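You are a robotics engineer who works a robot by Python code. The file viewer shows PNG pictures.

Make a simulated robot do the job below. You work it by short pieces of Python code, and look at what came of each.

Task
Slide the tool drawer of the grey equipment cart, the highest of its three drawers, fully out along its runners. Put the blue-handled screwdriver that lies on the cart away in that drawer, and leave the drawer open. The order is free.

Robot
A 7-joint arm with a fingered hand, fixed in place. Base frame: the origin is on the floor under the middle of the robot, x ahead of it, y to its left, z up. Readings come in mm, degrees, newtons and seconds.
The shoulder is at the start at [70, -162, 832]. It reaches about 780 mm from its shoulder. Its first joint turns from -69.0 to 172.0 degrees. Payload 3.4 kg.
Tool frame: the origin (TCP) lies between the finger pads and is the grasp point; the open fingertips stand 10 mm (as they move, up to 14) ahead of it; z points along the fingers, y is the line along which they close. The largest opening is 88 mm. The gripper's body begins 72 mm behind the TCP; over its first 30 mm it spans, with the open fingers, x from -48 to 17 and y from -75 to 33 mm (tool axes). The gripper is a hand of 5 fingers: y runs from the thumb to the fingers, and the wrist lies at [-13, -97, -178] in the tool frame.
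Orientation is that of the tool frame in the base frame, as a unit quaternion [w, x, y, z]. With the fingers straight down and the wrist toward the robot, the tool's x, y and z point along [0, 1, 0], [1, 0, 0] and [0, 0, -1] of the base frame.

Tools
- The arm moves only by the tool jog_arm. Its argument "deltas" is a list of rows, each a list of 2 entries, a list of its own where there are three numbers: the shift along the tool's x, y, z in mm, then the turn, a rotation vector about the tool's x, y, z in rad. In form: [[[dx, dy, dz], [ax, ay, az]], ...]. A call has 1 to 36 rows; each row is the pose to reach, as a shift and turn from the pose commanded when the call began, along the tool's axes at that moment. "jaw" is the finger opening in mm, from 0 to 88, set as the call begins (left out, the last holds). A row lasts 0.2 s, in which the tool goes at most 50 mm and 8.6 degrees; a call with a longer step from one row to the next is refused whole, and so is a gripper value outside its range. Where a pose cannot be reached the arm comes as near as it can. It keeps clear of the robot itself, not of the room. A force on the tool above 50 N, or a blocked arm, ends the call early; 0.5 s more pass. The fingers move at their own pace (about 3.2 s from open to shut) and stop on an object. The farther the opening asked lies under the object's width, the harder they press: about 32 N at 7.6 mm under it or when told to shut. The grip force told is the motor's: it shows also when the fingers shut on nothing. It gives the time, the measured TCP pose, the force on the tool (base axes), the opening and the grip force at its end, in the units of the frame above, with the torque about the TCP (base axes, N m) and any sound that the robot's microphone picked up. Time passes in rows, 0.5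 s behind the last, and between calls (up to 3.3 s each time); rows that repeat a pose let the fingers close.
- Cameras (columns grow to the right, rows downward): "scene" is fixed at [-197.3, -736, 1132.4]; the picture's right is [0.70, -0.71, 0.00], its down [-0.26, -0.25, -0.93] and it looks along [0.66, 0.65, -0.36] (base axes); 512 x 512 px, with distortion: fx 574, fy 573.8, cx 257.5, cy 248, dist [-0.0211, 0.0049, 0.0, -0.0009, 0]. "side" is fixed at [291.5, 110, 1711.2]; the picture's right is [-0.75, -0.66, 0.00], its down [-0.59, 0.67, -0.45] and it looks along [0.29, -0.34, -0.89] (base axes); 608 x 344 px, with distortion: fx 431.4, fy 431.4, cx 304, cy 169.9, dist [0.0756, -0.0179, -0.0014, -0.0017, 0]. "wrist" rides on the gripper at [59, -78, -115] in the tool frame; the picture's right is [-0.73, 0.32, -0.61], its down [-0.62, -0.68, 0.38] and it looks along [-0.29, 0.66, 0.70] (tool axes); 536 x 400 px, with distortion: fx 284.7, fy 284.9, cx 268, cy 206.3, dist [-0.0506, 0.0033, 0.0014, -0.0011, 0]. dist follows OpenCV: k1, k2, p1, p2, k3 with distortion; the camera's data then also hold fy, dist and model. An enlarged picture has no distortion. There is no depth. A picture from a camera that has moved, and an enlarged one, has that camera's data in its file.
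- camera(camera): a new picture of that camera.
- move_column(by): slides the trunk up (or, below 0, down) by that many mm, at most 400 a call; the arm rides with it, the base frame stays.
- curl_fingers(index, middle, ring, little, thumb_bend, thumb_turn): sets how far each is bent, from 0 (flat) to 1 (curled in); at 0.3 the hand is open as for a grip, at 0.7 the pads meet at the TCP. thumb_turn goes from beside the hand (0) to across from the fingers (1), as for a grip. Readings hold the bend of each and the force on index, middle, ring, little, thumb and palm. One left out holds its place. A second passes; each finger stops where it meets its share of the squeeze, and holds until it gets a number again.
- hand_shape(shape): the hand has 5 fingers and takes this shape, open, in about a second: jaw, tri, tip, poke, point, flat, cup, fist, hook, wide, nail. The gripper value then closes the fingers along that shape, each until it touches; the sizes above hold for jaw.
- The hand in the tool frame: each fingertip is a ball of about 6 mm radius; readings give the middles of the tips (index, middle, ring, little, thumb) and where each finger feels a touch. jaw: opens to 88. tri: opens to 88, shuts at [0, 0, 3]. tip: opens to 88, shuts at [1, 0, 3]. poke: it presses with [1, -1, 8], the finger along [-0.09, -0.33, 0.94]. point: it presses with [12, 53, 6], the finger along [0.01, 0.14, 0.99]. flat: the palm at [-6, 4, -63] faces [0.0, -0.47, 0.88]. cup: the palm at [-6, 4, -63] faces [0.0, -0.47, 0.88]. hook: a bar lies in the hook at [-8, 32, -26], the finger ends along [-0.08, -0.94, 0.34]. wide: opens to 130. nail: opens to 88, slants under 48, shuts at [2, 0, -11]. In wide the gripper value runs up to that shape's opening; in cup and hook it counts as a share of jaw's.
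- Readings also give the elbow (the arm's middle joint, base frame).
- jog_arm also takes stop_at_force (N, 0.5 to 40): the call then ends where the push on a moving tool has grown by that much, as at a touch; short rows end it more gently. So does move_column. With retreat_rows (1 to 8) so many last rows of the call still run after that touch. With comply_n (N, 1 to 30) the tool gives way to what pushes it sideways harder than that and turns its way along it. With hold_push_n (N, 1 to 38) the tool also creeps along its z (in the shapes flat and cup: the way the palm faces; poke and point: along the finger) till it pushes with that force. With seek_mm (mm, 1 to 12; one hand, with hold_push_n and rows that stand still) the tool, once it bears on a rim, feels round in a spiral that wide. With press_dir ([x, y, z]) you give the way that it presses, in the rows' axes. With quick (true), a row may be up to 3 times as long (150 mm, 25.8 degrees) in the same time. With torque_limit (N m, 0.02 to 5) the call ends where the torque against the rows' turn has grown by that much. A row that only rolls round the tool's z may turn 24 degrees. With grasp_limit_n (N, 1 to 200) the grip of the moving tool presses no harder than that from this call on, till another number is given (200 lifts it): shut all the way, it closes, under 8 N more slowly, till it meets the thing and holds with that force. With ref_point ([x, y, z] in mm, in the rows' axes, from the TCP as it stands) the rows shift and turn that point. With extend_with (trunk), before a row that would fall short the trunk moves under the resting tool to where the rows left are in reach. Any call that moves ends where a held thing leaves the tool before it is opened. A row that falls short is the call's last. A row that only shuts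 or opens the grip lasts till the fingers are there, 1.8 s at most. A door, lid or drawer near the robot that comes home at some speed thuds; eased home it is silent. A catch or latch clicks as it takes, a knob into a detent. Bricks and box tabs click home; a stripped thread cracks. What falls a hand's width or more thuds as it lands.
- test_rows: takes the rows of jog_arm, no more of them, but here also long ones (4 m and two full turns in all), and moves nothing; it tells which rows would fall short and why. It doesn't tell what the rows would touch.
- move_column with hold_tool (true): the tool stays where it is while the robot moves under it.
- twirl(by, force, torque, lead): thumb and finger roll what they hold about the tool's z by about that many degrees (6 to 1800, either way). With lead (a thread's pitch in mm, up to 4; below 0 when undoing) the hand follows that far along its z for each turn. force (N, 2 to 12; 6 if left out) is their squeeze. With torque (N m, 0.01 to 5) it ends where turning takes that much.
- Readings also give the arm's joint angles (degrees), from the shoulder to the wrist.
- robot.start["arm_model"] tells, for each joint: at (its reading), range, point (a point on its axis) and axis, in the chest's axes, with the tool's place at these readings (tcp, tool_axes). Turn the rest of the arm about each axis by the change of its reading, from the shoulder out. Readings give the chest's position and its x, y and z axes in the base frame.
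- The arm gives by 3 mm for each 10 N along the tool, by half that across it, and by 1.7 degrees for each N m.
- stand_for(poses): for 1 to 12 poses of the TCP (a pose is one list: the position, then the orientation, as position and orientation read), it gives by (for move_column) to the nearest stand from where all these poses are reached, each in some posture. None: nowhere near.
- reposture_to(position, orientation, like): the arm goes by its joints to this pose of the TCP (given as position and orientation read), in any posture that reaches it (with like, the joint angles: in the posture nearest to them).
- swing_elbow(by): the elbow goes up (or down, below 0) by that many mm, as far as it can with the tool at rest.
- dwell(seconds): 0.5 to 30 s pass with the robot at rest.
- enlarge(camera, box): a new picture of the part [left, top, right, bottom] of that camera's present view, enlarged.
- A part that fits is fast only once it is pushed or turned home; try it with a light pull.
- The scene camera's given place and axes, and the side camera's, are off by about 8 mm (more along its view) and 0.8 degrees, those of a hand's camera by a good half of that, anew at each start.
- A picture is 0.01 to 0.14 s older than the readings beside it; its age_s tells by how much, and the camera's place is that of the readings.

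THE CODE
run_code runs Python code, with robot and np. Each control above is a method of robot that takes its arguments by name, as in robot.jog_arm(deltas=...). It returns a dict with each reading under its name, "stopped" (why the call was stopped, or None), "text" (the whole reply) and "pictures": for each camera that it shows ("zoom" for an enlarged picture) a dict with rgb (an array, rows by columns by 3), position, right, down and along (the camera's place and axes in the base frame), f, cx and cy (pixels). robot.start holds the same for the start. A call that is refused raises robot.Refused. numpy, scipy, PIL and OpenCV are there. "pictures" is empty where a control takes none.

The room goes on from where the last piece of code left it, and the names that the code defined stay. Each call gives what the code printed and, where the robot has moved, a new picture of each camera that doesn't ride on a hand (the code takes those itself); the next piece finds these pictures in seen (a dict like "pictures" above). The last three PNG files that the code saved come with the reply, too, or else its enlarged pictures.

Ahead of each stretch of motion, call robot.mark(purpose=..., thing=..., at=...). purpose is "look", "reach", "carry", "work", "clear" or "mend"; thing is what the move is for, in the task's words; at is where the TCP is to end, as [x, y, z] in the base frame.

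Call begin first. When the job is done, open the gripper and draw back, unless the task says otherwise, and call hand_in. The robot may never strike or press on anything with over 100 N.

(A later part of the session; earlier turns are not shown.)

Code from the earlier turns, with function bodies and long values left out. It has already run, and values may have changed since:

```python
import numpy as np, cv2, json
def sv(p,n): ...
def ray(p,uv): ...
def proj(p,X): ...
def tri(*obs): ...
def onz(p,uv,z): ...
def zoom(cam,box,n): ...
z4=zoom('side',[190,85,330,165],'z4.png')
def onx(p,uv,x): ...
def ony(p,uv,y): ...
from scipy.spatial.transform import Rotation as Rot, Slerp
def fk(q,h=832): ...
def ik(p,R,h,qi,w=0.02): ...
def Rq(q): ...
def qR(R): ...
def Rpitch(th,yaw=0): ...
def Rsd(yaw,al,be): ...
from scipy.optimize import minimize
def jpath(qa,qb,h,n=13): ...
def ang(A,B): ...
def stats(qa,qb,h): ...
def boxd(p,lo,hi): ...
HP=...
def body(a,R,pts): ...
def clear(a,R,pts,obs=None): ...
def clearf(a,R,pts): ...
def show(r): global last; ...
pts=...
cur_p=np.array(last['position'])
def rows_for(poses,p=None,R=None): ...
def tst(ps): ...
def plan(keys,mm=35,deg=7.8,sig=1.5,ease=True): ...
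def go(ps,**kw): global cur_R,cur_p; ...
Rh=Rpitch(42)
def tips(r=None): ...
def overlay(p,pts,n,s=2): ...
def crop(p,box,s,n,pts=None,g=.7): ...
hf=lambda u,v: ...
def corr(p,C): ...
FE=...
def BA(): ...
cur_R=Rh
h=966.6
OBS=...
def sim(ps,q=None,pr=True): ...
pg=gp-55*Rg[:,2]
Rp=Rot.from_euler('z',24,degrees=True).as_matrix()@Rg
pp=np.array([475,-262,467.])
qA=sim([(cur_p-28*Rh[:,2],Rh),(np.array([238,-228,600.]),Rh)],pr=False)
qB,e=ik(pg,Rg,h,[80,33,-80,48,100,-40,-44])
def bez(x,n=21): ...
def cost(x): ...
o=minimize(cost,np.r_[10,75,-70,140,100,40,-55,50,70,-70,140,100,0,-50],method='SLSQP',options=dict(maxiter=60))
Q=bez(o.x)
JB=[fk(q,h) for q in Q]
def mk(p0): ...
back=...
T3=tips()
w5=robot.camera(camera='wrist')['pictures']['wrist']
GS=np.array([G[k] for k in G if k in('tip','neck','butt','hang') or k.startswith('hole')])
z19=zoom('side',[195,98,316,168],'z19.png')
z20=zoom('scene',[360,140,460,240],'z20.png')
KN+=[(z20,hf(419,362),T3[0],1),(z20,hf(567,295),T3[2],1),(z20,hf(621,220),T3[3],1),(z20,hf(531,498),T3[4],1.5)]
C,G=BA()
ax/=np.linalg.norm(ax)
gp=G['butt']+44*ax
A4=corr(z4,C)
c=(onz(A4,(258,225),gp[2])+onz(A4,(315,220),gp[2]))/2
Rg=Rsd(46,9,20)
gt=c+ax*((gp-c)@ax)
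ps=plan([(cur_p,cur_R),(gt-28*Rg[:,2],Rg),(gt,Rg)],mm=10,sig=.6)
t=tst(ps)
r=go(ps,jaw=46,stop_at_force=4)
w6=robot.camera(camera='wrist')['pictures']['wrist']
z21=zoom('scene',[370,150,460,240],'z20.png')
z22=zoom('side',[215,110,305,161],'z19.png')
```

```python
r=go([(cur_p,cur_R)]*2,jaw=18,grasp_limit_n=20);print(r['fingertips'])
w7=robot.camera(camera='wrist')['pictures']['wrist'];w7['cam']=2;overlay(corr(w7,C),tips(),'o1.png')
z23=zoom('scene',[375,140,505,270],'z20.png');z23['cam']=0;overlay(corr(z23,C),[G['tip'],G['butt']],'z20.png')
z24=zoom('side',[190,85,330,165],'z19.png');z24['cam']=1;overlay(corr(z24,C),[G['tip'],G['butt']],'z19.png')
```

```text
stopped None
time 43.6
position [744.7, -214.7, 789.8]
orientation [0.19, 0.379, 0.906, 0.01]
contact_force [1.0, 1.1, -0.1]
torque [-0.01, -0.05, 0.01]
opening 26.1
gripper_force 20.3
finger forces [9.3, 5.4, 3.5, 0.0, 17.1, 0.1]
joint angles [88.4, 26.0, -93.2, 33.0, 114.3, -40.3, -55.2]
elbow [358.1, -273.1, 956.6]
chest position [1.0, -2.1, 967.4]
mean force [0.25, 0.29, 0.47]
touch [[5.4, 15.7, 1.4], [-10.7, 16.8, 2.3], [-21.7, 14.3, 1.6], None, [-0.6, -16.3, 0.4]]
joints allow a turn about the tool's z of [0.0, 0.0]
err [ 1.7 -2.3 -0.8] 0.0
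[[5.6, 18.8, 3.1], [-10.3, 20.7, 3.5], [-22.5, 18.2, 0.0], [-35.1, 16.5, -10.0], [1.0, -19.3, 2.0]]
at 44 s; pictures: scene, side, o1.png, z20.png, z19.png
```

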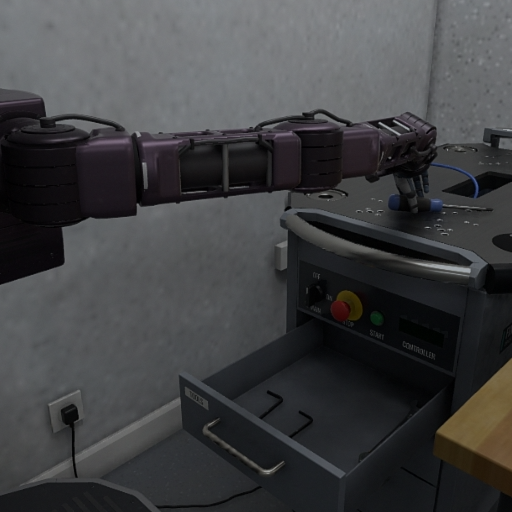

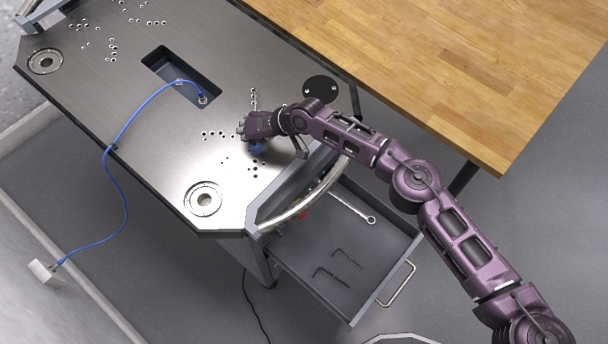

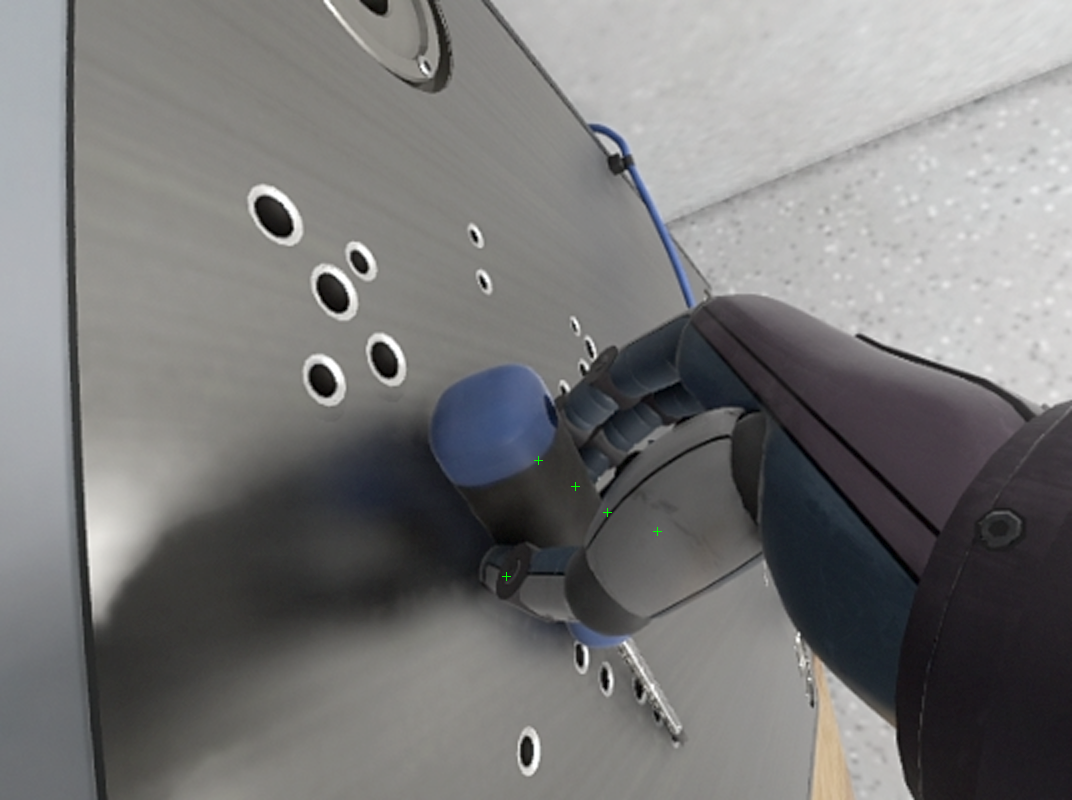

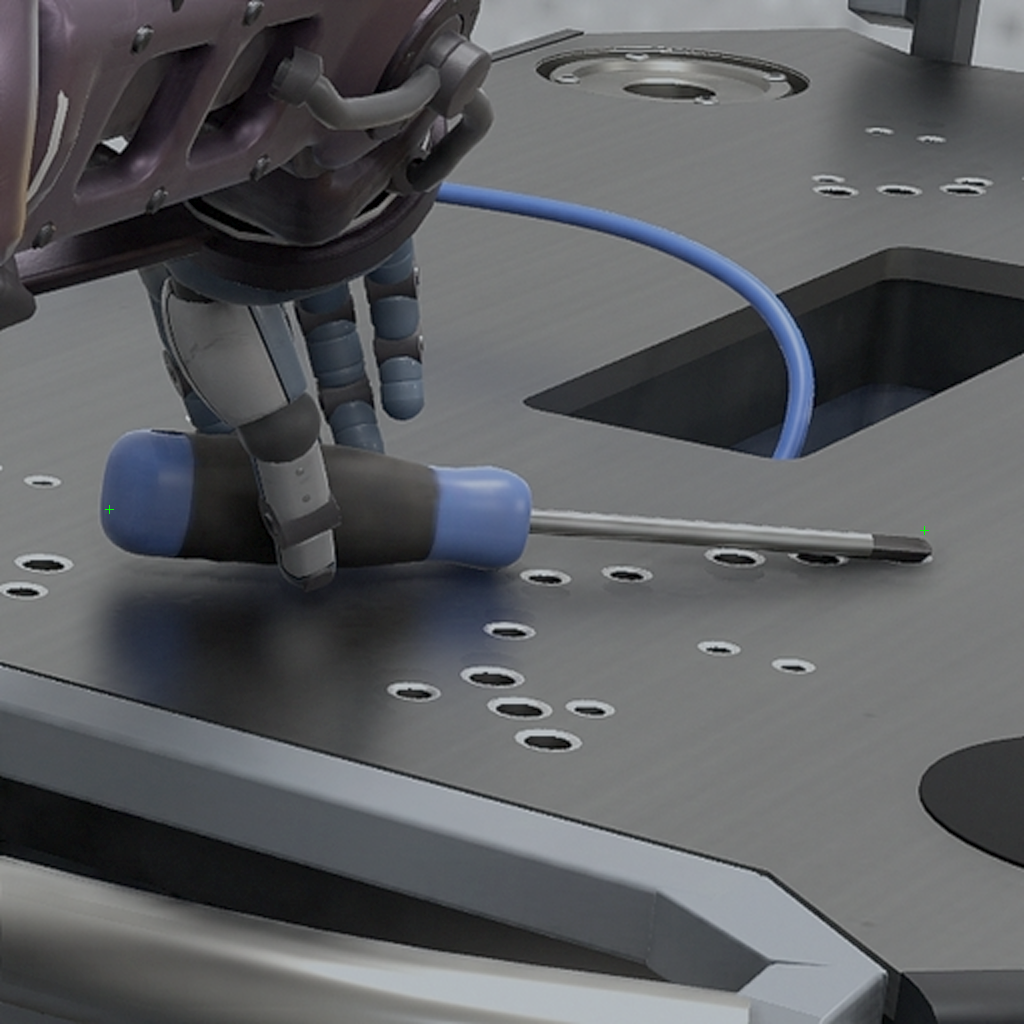

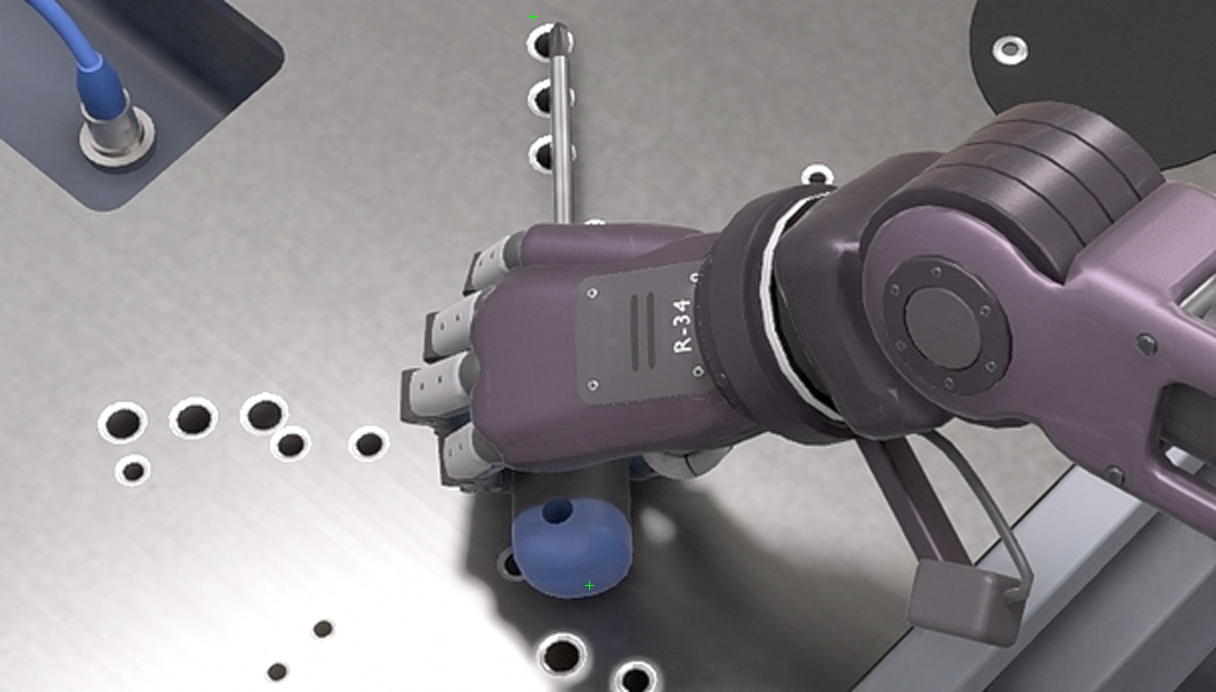

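```python
pick_p=cur_p.copy();pick_R=cur_R.copy()
robot.mark(purpose='carry',thing='blue-handled screwdriver',at=[485,-255,468])
ps=[(cur_p+d,cur_R) for d in np.array([[0,0,6],[-1,0,18],[-5,0,34],[-15,0,50],[-28,0,59]])]
print(tst(ps))
r=go(ps);print(r['fingertips'])
w8=robot.camera(camera='wrist')['pictures']['wrist'];w8['cam']=2;overlay(corr(w8,C),tips(),'o1.png')
z25=zoom('scene',[355,110,505,260],'z20.png');z25['cam']=0;overlay(corr(z25,C),tips(),'z20.png')
z26=zoom('side',[200,85,350,170],'z19.png');z26['cam']=1;overlay(corr(z26,C),tips(),'z19.png')
```

```text
every row is in reach
stopped None
time 45.1
position [715.1, -215.6, 847.2]
orientation [0.19, 0.381, 0.905, 0.01]
contact_force [-0.6, 0.5, -0.7]
torque [0.03, 0.04, 0.04]
opening 25.3
gripper_force 19.9
finger forces [8.7, 5.5, 3.3, 0.1, 18.0, 0.0]
joint angles [99.2, 35.6, -102.6, 53.4, 110.3, -39.5, -39.3]
elbow [334.5, -318.6, 1001.5]
chest position [0.8, -1.4, 965.6]
touch [[4.0, 15.4, 2.3], [-9.8, 17.2, 2.0], [-22.5, 14.2, 1.0], None, [-1.7, -15.8, 0.1]]
joints allow a turn about the tool's z of [10.0, -20.0]
err [-1.6 -0.9 -1.6] 0.26
[[5.6, 18.8, 3.1], [-9.7, 21.1, 2.7], [-24.1, 18.6, 0.2], [-35.1, 16.5, -10.0], [0.6, -18.1, 2.0]]
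at 45 s; pictures: scene, side, o1.png, z20.png, z19.png
```

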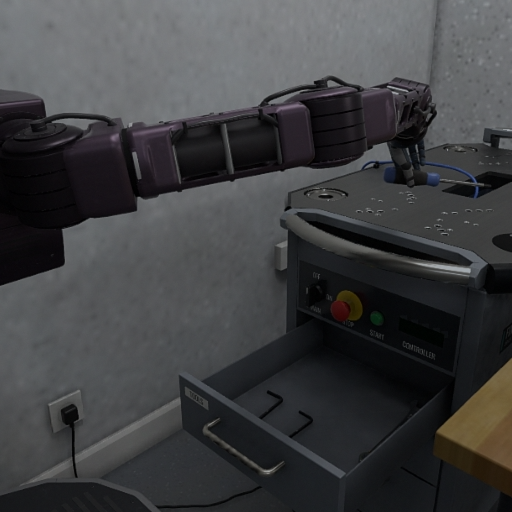

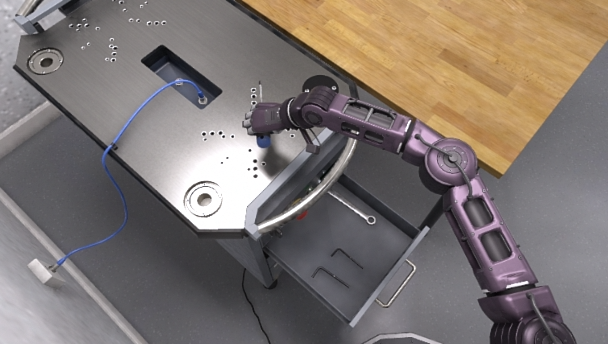

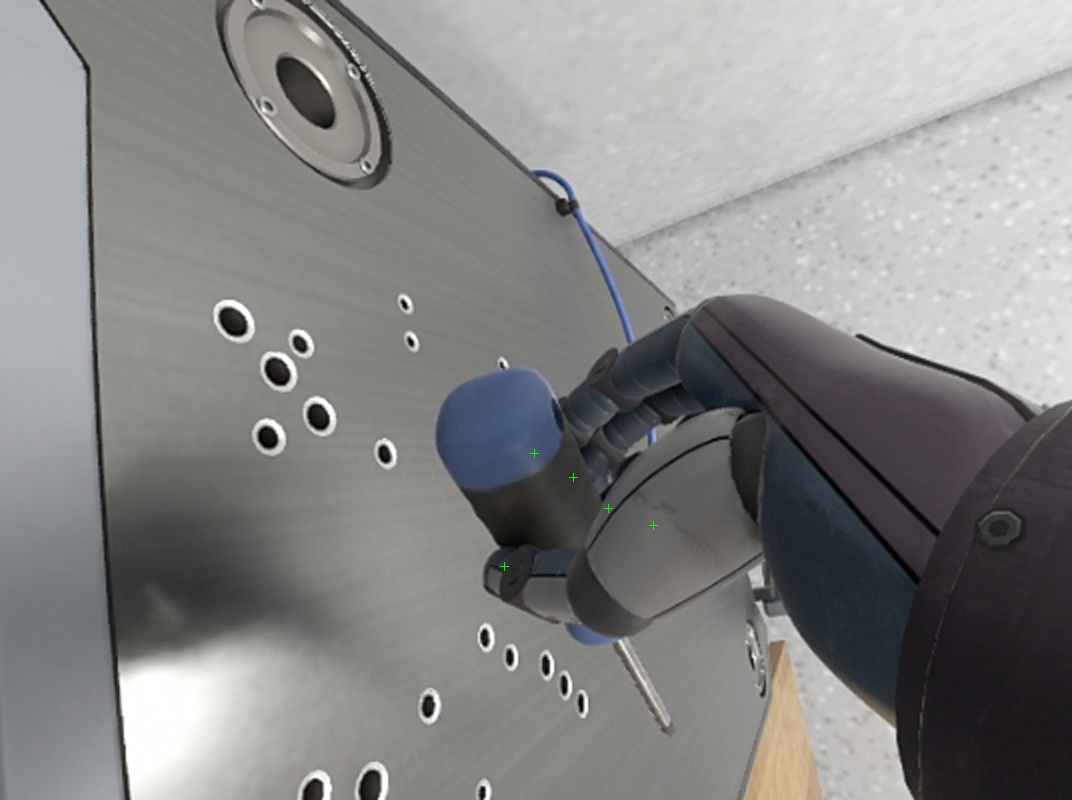

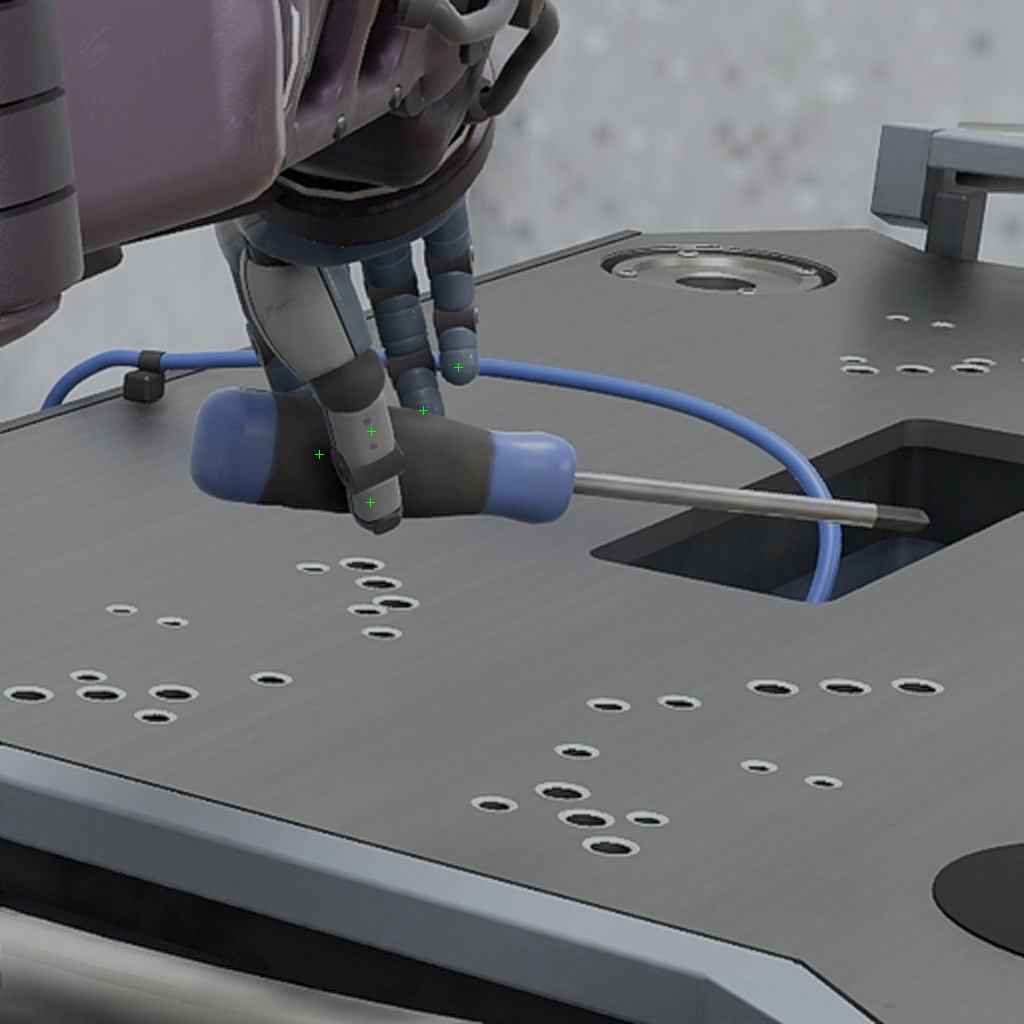

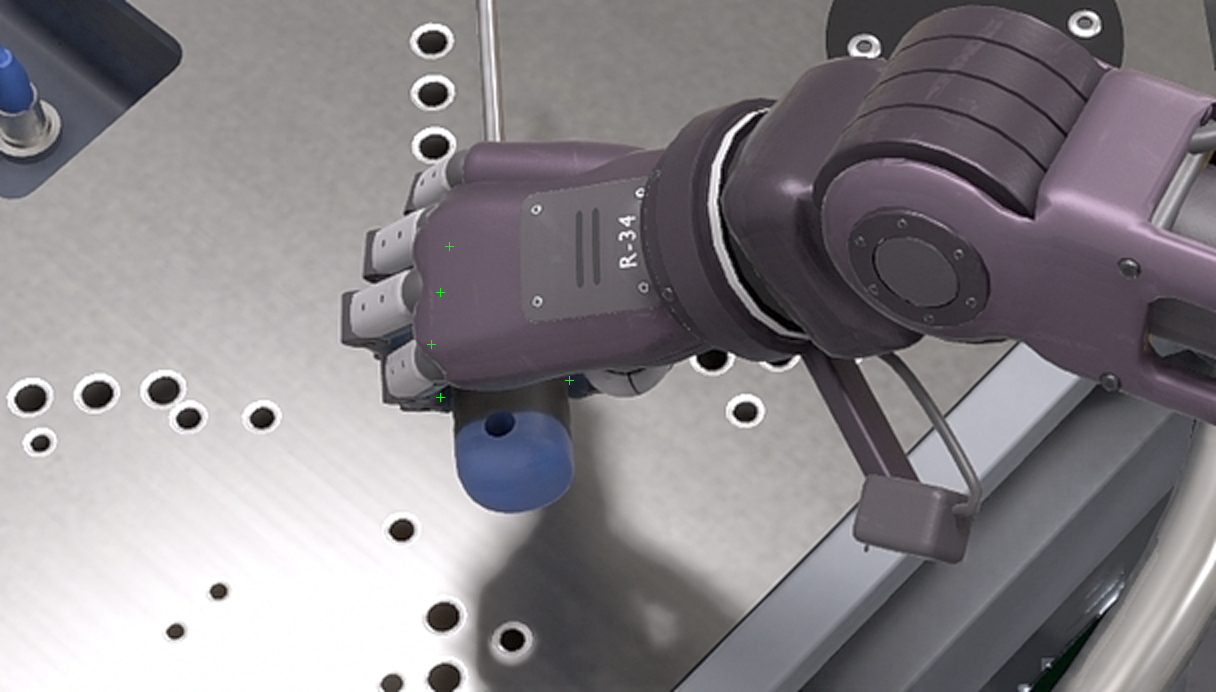

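```python
tp,e1=tri((corr(z25,C),hf(928,521)),(corr(w8,C),hf(671,734)));bt,e2=tri((corr(z25,C),hf(194,441)),(corr(z26,C),hf(516,492)));print(tp,e1,bt,e2)
d=tp-bt;print(np.linalg.norm(d));d/=np.linalg.norm(d);yw=np.degrees(np.arctan2(d[1],d[0]));pt=np.degrees(np.arcsin(d[2]));print(yw,pt)
tpT=cur_R.T@(tp-cur_p);btT=cur_R.T@(bt-cur_p)
HP0=HP[:8].copy();HP0[0]=[0,-20,0,12];HP0[1]=[5,22,2,10];HP0[2]=[-25,30,-10,14];HP0[5,3]=30
HP=np.vstack([HP0,[np.r_[btT+s*(tpT-btT),rr] for s,rr in((.06,18),(.25,17),(.45,14),(.7,4),(.85,4),(1,4))]])
def Rlay(y,p): return Rot.from_euler('ZY',[y,-p],degrees=True).as_matrix()
def Rhold(y,p=-3.5,roll=0): return Rlay(y,p)@Rot.from_euler('x',roll,degrees=True).as_matrix()@Rlay(yw,pt).T@hold_R
hold_R=cur_R.copy()
Rp=Rhold(-13,-3.8,-4);pp=np.array([473,-261,467.]);print(Rp[:,1],pp+Rp@tpT,pp+Rp@btT,pp+Rp@[59,-78,-115])
for ym,xm,yv in [(-275,425,-66),(-290,415,-60),(-255,440,-72)]:
    keys=[(cur_p,cur_R),([520,-250,852],Rhold(-58,-5)),([xm,ym,815],Rhold(yv)),([xm-8,ym,715],Rhold(yv+6)),([412,-268,575],Rhold(-22,-3.8,-3)),([460,-262,512],Rp),(pp+[-2,0,25],Rp)]
    ps=plan(keys,mm=36,deg=6.5,sig=.8)
    print(ym,xm,len(ps),tst(ps+[(pp,Rp)]))
    if ym==-275:
        q=sim(ps);carry=ps
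```

```text
[ 833.  -324.6  829.6] [0.6, 0.6] [ 682.5 -186.5  855.4] [0.7, 0.7]
205.8822478991329
-42.53974027720855 -7.198909433277235
[0.23 0.97 0.09] [ 630.1  -297.69  458.99] [ 429.94 -251.48  472.63] [ 355.82 -320.49  541.3 ]
-275 425 21 every row is in reach
[ 695. -219.  848.] [ 102.   40. -107.   64.  105.  -36.  -29.] 0.1 wd 515 elb [ 319. -340. 1012.] cart 49
[ 661. -225.  849.] [ 107.   47. -112.   78.   92.  -34.  -13.] 0.1 wd 479 elb [ 293. -369. 1024.] rim 50
[ 627. -231.  849.] [ 110.   53. -113.   90.   80.  -36.    2.] 0.1 wd 443 elb [ 268. -392. 1027.] rim 49
[ 593. -237.  850.] [ 112.   59. -113.  101.   70.  -40.   13.] 0.0 wd 408 elb [ 244. -412. 1025.] rim 49
[ 559. -243.  851.] [ 113.   64. -113.  111.   63.  -45.   21.] 0.0 wd 374 elb [ 219. -428. 1020.] rim 50
[ 525. -250.  848.] [ 115.   69. -113.  119.   58.  -51.   27.] 0.0 wd 340 elb [ 195. -441. 1012.] rim 48
[ 493. -257.  840.] [ 115.   75. -113.  127.   53.  -55.   32.] 0.0 wd 307 elb [ 172. -452. 1002.] rim 41
[ 461. -265.  828.] [ 114.   80. -113.  134.   48.  -59.   36.] 0.0 wd 277 elb [ 148. -461.  989.] push 40
[ 435. -272.  808.] [ 112.   85. -115.  140.   42.  -60.   39.] 0.0 wd 253 elb [ 125. -466.  976.] push 28
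[ 423. -275.  776.] [ 107.   87. -119.  141.   33.  -57.   42.] 0.0 wd 247 elb [ 114. -468.  966.] push 26
[ 419. -275.  742.] [ 103.   87. -123.  140.   23.  -51.   45.] 0.0 wd 255 elb [ 113. -468.  961.] push 25
[ 417. -274.  707.] [  98.   86. -126.  136.   15.  -43.   47.] 0.0 wd 270 elb [ 116. -468.  956.] push 43
[ 416. -273.  680.] [  94.   85. -129.  132.    9.  -34.   46.] 0.0 wd 289 elb [ 119. -467.  953.] push 57
[ 415. -272.  657.] [  92.   84. -130.  127.    5.  -26.   46.] 0.0 wd 309 elb [ 126. -466.  950.] push 65
[ 414. -271.  634.] [  87.   82. -129.  122.   -1.  -18.   48.] 0.0 wd 330 elb [ 135. -464.  946.] cart 55
[ 414. -270.  612.] [  80.   80. -125.  116.   -9.  -11.   50.] 0.1 wd 352 elb [ 145. -461.  937.] cart 46
[ 415. -268.  587.] [  69.   77. -116.  110.  -14.   -3.   50.] 0.1 wd 377 elb [ 153. -457.  922.] cart 36
[ 427. -266.  558.] [  59.   72. -107.  100.  -14.    4.   46.] 0.1 wd 410 elb [ 170. -447.  899.] cart 17
[ 446. -264.  529.] [  55.   66. -103.   90.  -13.   11.   42.] 0.0 wd 446 elb [ 190. -432.  875.] cart -5
[ 463. -262.  505.] [  52.   60. -100.   80.  -13.   16.   40.] 0.0 wd 474 elb [ 206. -416.  853.] cart -23
[ 471. -261.  492.] [ 50.  57. -99.  75. -12.  19.  38.] 0.0 wd 489 elb [ 214. -406.  842.] cart -32
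-290 415 20 every row is in reach
-255 440 21 every row is in reach
at 45 s; pictures: scene, side
```

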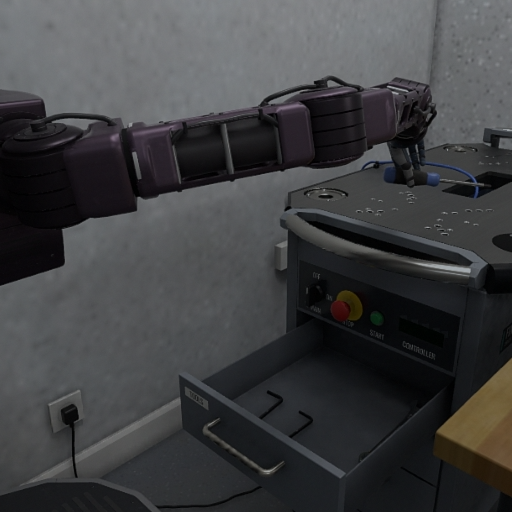

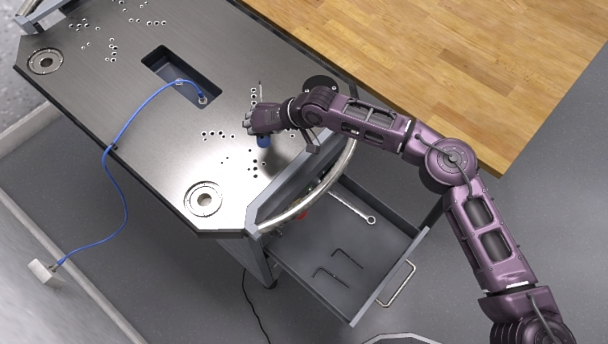

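```python
OBS['cart']=([600,-460,558],[1300,-20,778])
keys=[(cur_p,cur_R),([520,-250,852],Rhold(-56,-5)),([422,-282,815],Rhold(-62)),([414,-280,715],Rhold(-56)),([412,-268,565],Rhold(-20,-3.8,-3)),([457,-262,512],Rp),(pp+[-2,0,22],Rp)]
ps=plan(keys,mm=36,deg=6.5,sig=.8);t=tst(ps+[(pp,Rp)]);print(t)
q=np.array(last['joint angles']);cl=[]
for a,R in ps+[(pp,Rp)]:
    q,e=ik(a,R,h,q,w=.05);c=clear(*fk(q,h));k=min(c,key=c.get);cl.append((k,round(c[k])))
print(cl);assert t.startswith('every') and min(c[1] for c in cl)>=15
robot.mark(purpose='carry',thing='blue-handled screwdriver',at=pp.tolist())
r=go(ps)
pts=np.r_[tips(),[cur_p+cur_R@tpT,cur_p+cur_R@btT]]
w9=robot.camera(camera='wrist')['pictures']['wrist'];w9['cam']=2;overlay(corr(w9,C),np.r_[pts,[pp+Rp@tpT-[0,0,5]]],'o1.png')
z27=zoom('scene',[230,290,450,510],'z20.png');z27['cam']=0;overlay(corr(z27,C),pts,'z20.png')
z28=zoom('side',[230,170,450,335],'z19.png');z28['cam']=1;overlay(corr(z28,C),pts,'z19.png')
```

```text
every row is in reach
[('cart', 49), ('rim', 50), ('rim', 49), ('rim', 49), ('rim', 50), ('rim', 47), ('rim', 40), ('push', 38), ('push', 22), ('push', 19), ('push', 22), ('push', 50), ('push', 63), ('cart', 57), ('cart', 47), ('cart', 37), ('cart', 22), ('dfront', 16), ('dfront', 12), ('dfront', 18), ('dfront', 20)]
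Traceback (most recent call last):
  File "code34", line 8, in <module>
    print(cl);assert t.startswith('every') and min(c[1] for c in cl)>=15
                     ^^^^^^^^^^^^^^^^^^^^^^^^^^^^^^^^^^^^^^^^^^^^^^^^^^^
AssertionError
at 45 s; pictures: scene, side
```

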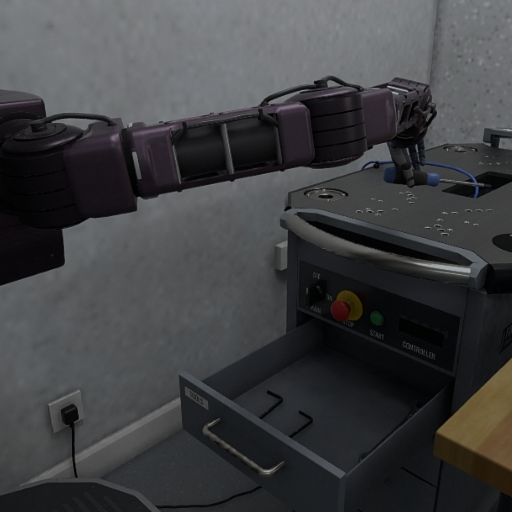

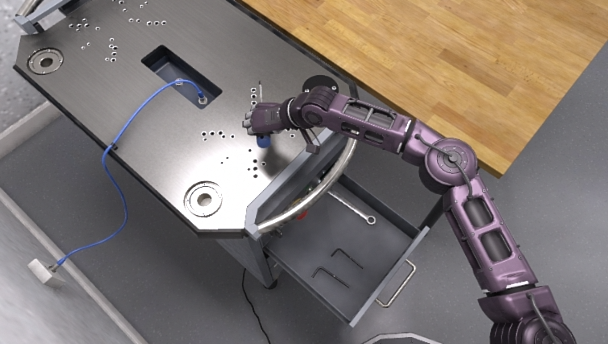

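```python
pp=np.array([486,-261,467.])
keys=[(cur_p,cur_R),([520,-250,852],Rhold(-57,-5)),([422,-280,815],Rhold(-65)),([415,-278,715],Rhold(-59)),([414,-268,570],Rhold(-20,-3.8,-3)),([472,-262,516],Rp),(pp+[-2,0,22],Rp)]
ps=plan(keys,mm=36,deg=6.5,sig=.7);t=tst(ps+[(pp,Rp)]);print(t)
q=np.array(last['joint angles']);cl=[]
for a,R in ps+[(pp,Rp)]:
    q,e=ik(a,R,h,q,w=.05);c=clear(*fk(q,h));k=min(c,key=c.get);cl.append((k,round(c[k])))
print(cl);assert t.startswith('every') and min(c[1] for c in cl)>=15
robot.mark(purpose='carry',thing='blue-handled screwdriver',at=pp.tolist())
r=go(ps)
pts=np.r_[tips(),[cur_p+cur_R@tpT,cur_p+cur_R@btT]]
w9=robot.camera(camera='wrist')['pictures']['wrist'];w9['cam']=2;overlay(corr(w9,C),np.r_[pts,[pp+Rp@tpT-[0,0,5]]],'o1.png')
z27=zoom('scene',[230,290,450,510],'z20.png');z27['cam']=0;overlay(corr(z27,C),pts,'z20.png')
z28=zoom('side',[230,170,450,335],'z19.png');z28['cam']=1;overlay(corr(z28,C),pts,'z19.png')
```

```text
every row is in reach
[('cart', 49), ('rim', 50), ('rim', 49), ('rim', 49), ('rim', 50), ('rim', 48), ('rim', 41), ('push', 39), ('push', 30), ('push', 26), ('push', 26), ('push', 46), ('push', 59), ('cart', 63), ('cart', 51), ('cart', 42), ('cart', 31), ('cart', 14), ('dfront', 24), ('dfront', 26), ('dfront', 31), ('dfront', 33)]
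Traceback (most recent call last):
  File "code35", line 8, in <module>
    print(cl);assert t.startswith('every') and min(c[1] for c in cl)>=15
                     ^^^^^^^^^^^^^^^^^^^^^^^^^^^^^^^^^^^^^^^^^^^^^^^^^^^
AssertionError
at 45 s; pictures: scene, side
```

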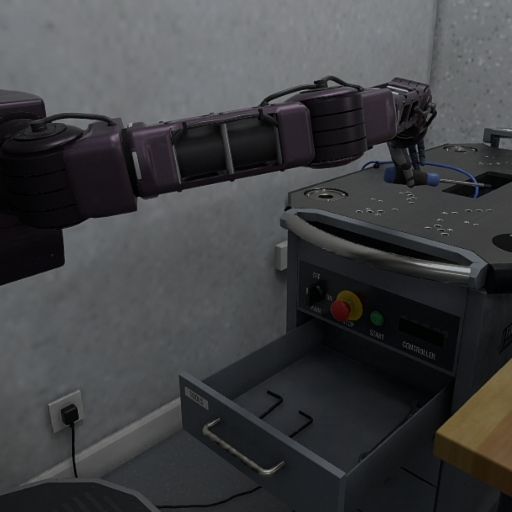

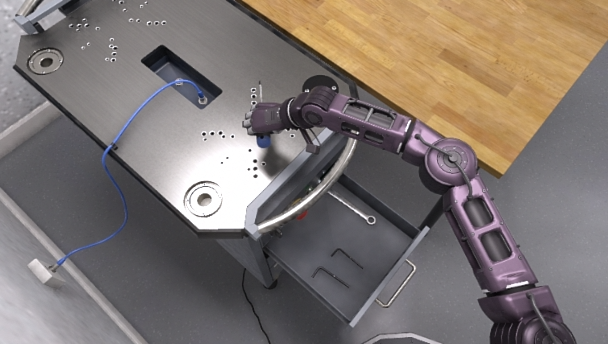

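```python
keys=[(cur_p,cur_R),([520,-250,852],Rhold(-57,-6)),([422,-280,815],Rhold(-65,-5)),([415,-278,715],Rhold(-59,-6)),([414,-268,568],Rhold(-24,-11,-3)),([470,-262,516],Rhold(-14,-8,-4)),(pp+[-2,0,22],Rp)]
ps=plan(keys,mm=36,deg=6.5,sig=.7);t=tst(ps+[(pp,Rp)]);print(t)
q=np.array(last['joint angles']);cl=[]
for a,R in plan(keys,mm=18,deg=3.25,sig=1.4)+[(pp,Rp)]:
    q,e=ik(a,R,h,q,w=.05);c=clear(*fk(q,h));k=min(c,key=c.get);cl.append((k,round(c[k])))
print(cl);assert t.startswith('every') and min(c[1] for c in cl)>=15
robot.mark(purpose='carry',thing='blue-handled screwdriver',at=pp.tolist())
r=go(ps)
pts=np.r_[tips(),[cur_p+cur_R@tpT,cur_p+cur_R@btT]]
w9=robot.camera(camera='wrist')['pictures']['wrist'];w9['cam']=2;overlay(corr(w9,C),np.r_[pts,[pp+Rp@tpT-[0,0,5]]],'o1.png')
z27=zoom('scene',[230,290,450,510],'z20.png');z27['cam']=0;overlay(corr(z27,C),pts,'z20.png')
z28=zoom('side',[230,170,450,335],'z19.png');z28['cam']=1;overlay(corr(z28,C),pts,'z19.png')
```

```text
every row is in reach
[('cart', 48), ('cart', 49), ('cart', 49), ('rim', 49), ('rim', 49), ('rim', 49), ('rim', 48), ('rim', 49), ('rim', 49), ('rim', 48), ('rim', 46), ('rim', 44), ('rim', 40), ('rim', 38), ('push', 39), ('push', 33), ('push', 28), ('push', 26), ('push', 26), ('push', 26), ('push', 26), ('push', 33), ('push', 46), ('push', 55), ('push', 55), ('push', 58), ('push', 62), ('cart', 62), ('cart', 57), ('cart', 52), ('cart', 47), ('cart', 42), ('cart', 36), ('cart', 32), ('cart', 33), ('dfront', 36), ('dfront', 30), ('dfront', 28), ('dfront', 29), ('dfront', 31), ('dfront', 33)]
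stopped None
time 50.6
position [484.8, -260.9, 489.9]
orientation [0.208, 0.124, 0.97, 0.02]
contact_force [-0.8, 0.4, -0.8]
torque [0.05, 0.04, 0.01]
opening 25.4
gripper_force 20.1
finger forces [8.1, 6.2, 3.8, 0.0, 18.8, 0.0]
joint angles [59.7, 53.5, -113.8, 71.1, 10.5, 20.1, 22.3]
elbow [244.4, -396.3, 856.1]
chest position [1.3, -2.1, 967.3]
touch [[5.0, 15.6, 2.6], [-10.3, 17.9, 1.8], [-22.8, 14.8, 1.3], None, [-1.4, -15.5, 1.8]]
joints allow a turn about the tool's z of [110.0, -220.0]
err [0.8 0.1 0.9] 0.34
at 51 s; pictures: scene, side, o1.png, z20.png, z19.png
```

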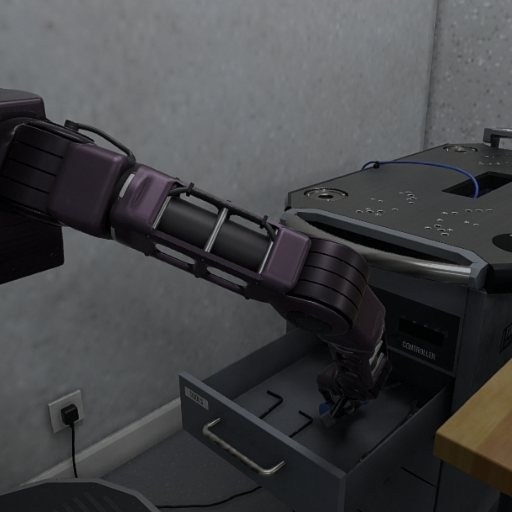

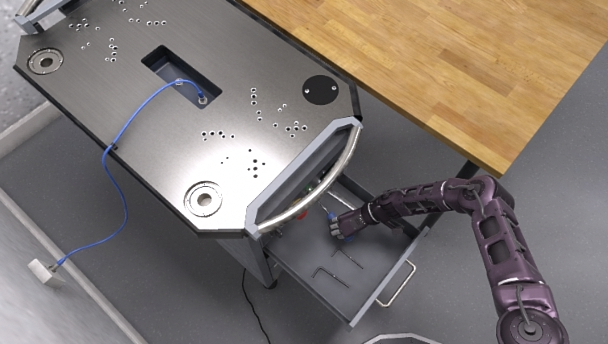

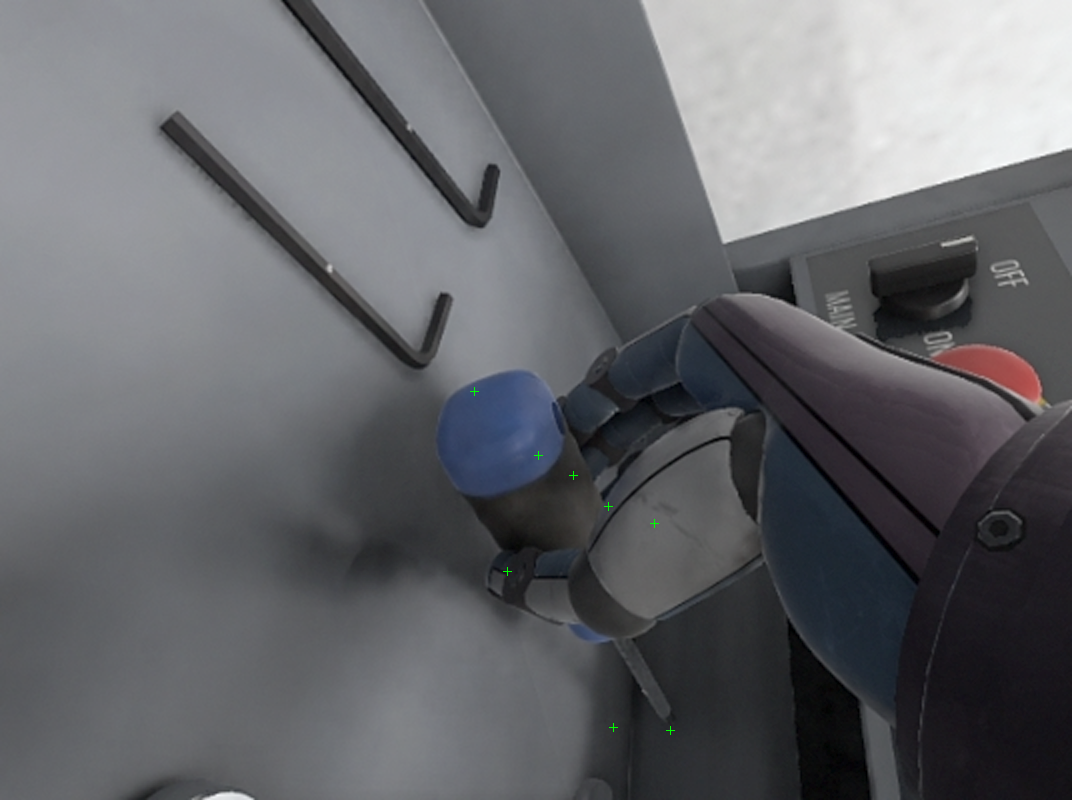

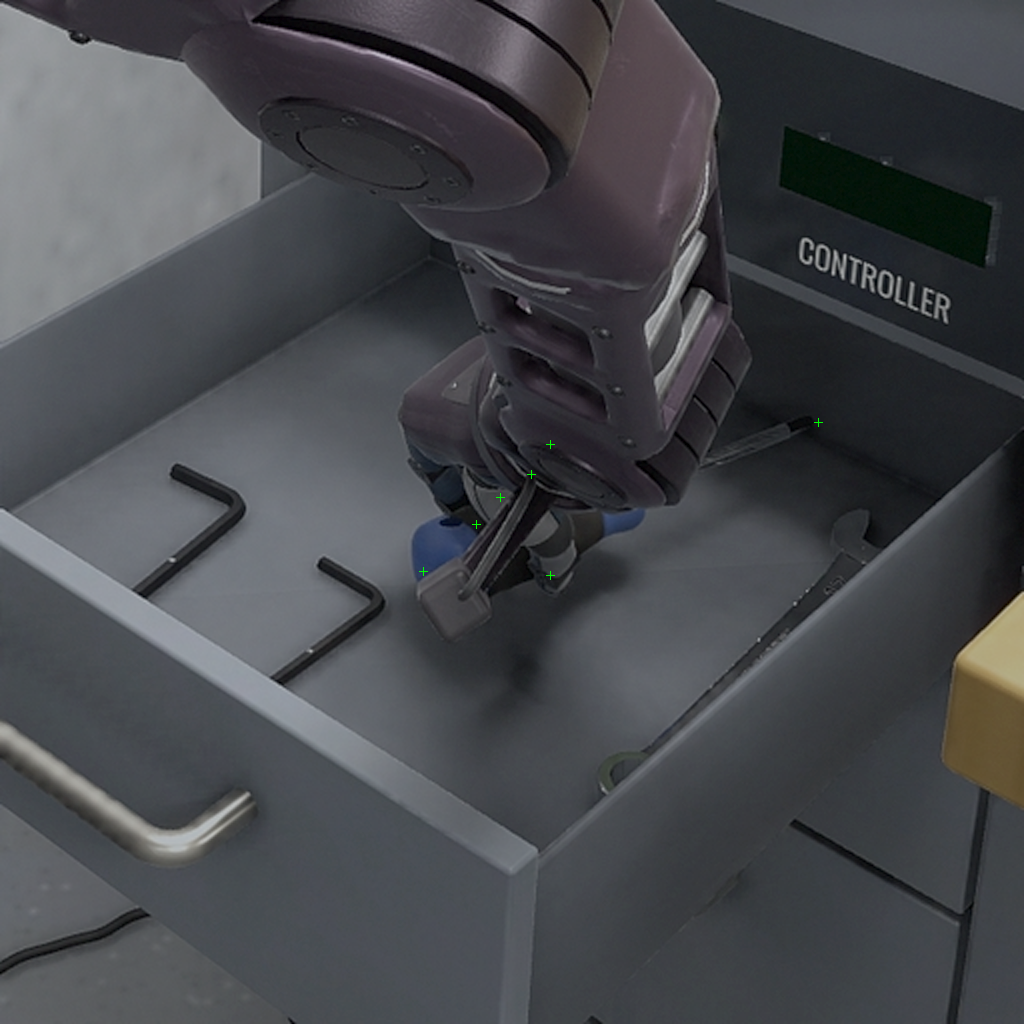

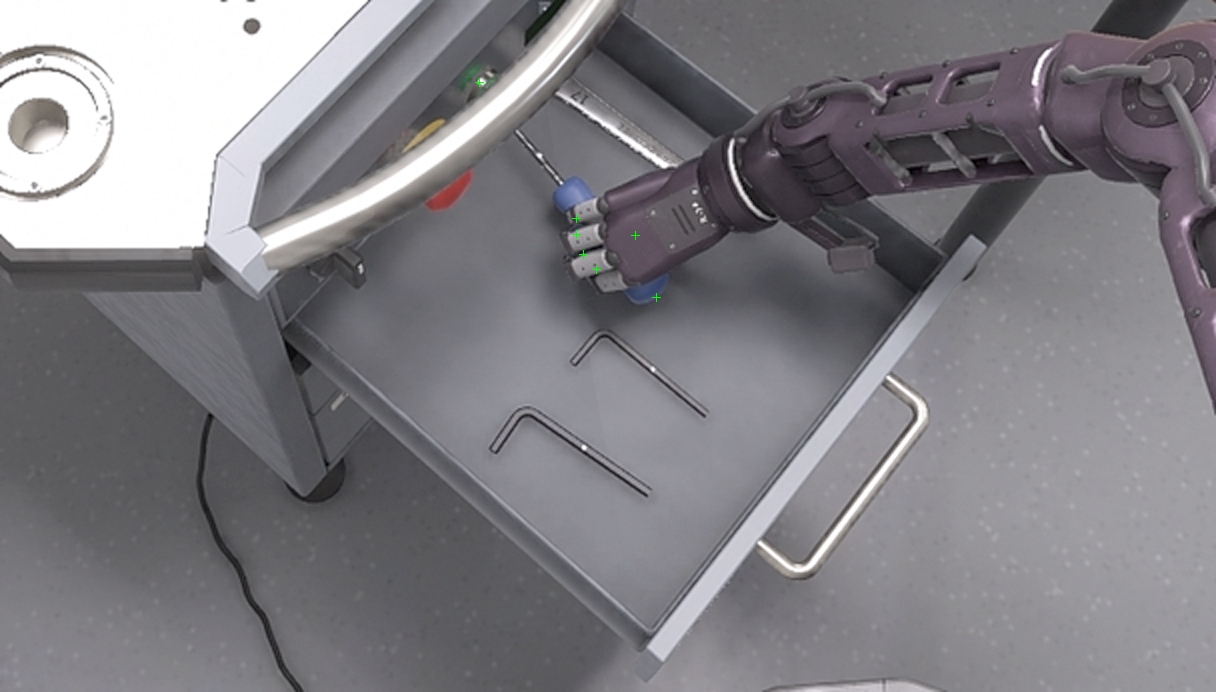

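```python
k2=tri((corr(w9,C),hf(446,297)),(corr(z27,C),hf(322,563)),(corr(z28,C),hf(573,363)));k2t=tri((corr(w9,C),hf(170,120)),(corr(z28,C),hf(706,413)));print(k2,k2t)
zf=k2[0][2]-2.5;print('floor',zf)
zs=[zf+30,zf+24,zf+20,zf+17.5,zf+15.5,zf+14,zf+12.5,zf+11,zf+9.5,zf+8]
robot.mark(purpose='carry',thing='blue-handled screwdriver',at=[485,-261,zf+13])
r=go([(np.array([485,-261,z]),cur_R) for z in zs],stop_at_force=2.5)
w10=robot.camera(camera='wrist')['pictures']['wrist'];w10['cam']=2;overlay(corr(w10,C),tips(),'o1.png')
z29=zoom('scene',[300,350,420,470],'z20.png');z29['cam']=0;overlay(corr(z29,C),tips(),'z20.png')
```

```text
(array([ 460.1, -188.4,  455.2]), [0.5, 0.7, 0.4]) (array([ 369.6, -221.8,  456.2]), [0.1, 0.1])
floor 452.7
stopped stopped in row 10: the force on the tool changed by as much as was asked; the commanded pose now lies on the row's line, as far along as the tool got
time 53.3
position [485.2, -260.4, 463.5]
orientation [0.208, 0.124, 0.97, 0.02]
contact_force [0.7, -0.6, -0.5]
torque [0.04, -0.02, 0.01]
opening 25.3
gripper_force 19.9
finger forces [8.5, 5.7, 3.6, 0.0, 18.4, 0.1]
joint angles [54.5, 50.0, -110.6, 64.1, 11.5, 22.9, 19.9]
elbow [241.8, -379.8, 831.9]
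chest position [1.1, -2.0, 967.2]
touch [[5.2, 14.9, 2.0], [-9.6, 17.4, 1.8], [-22.0, 14.3, 0.0], None, [-1.2, -16.8, 0.8]]
joints allow a turn about the tool's z of [100.0, -220.0]
stopped in row 10 the force on the tool changed by as much as was asked; the commanded pose now lies on the row's line, as far along as the tool got
err [0.2 0.6 2.8] 0.0
at 53 s; pictures: scene, side, o1.png, z20.png
```

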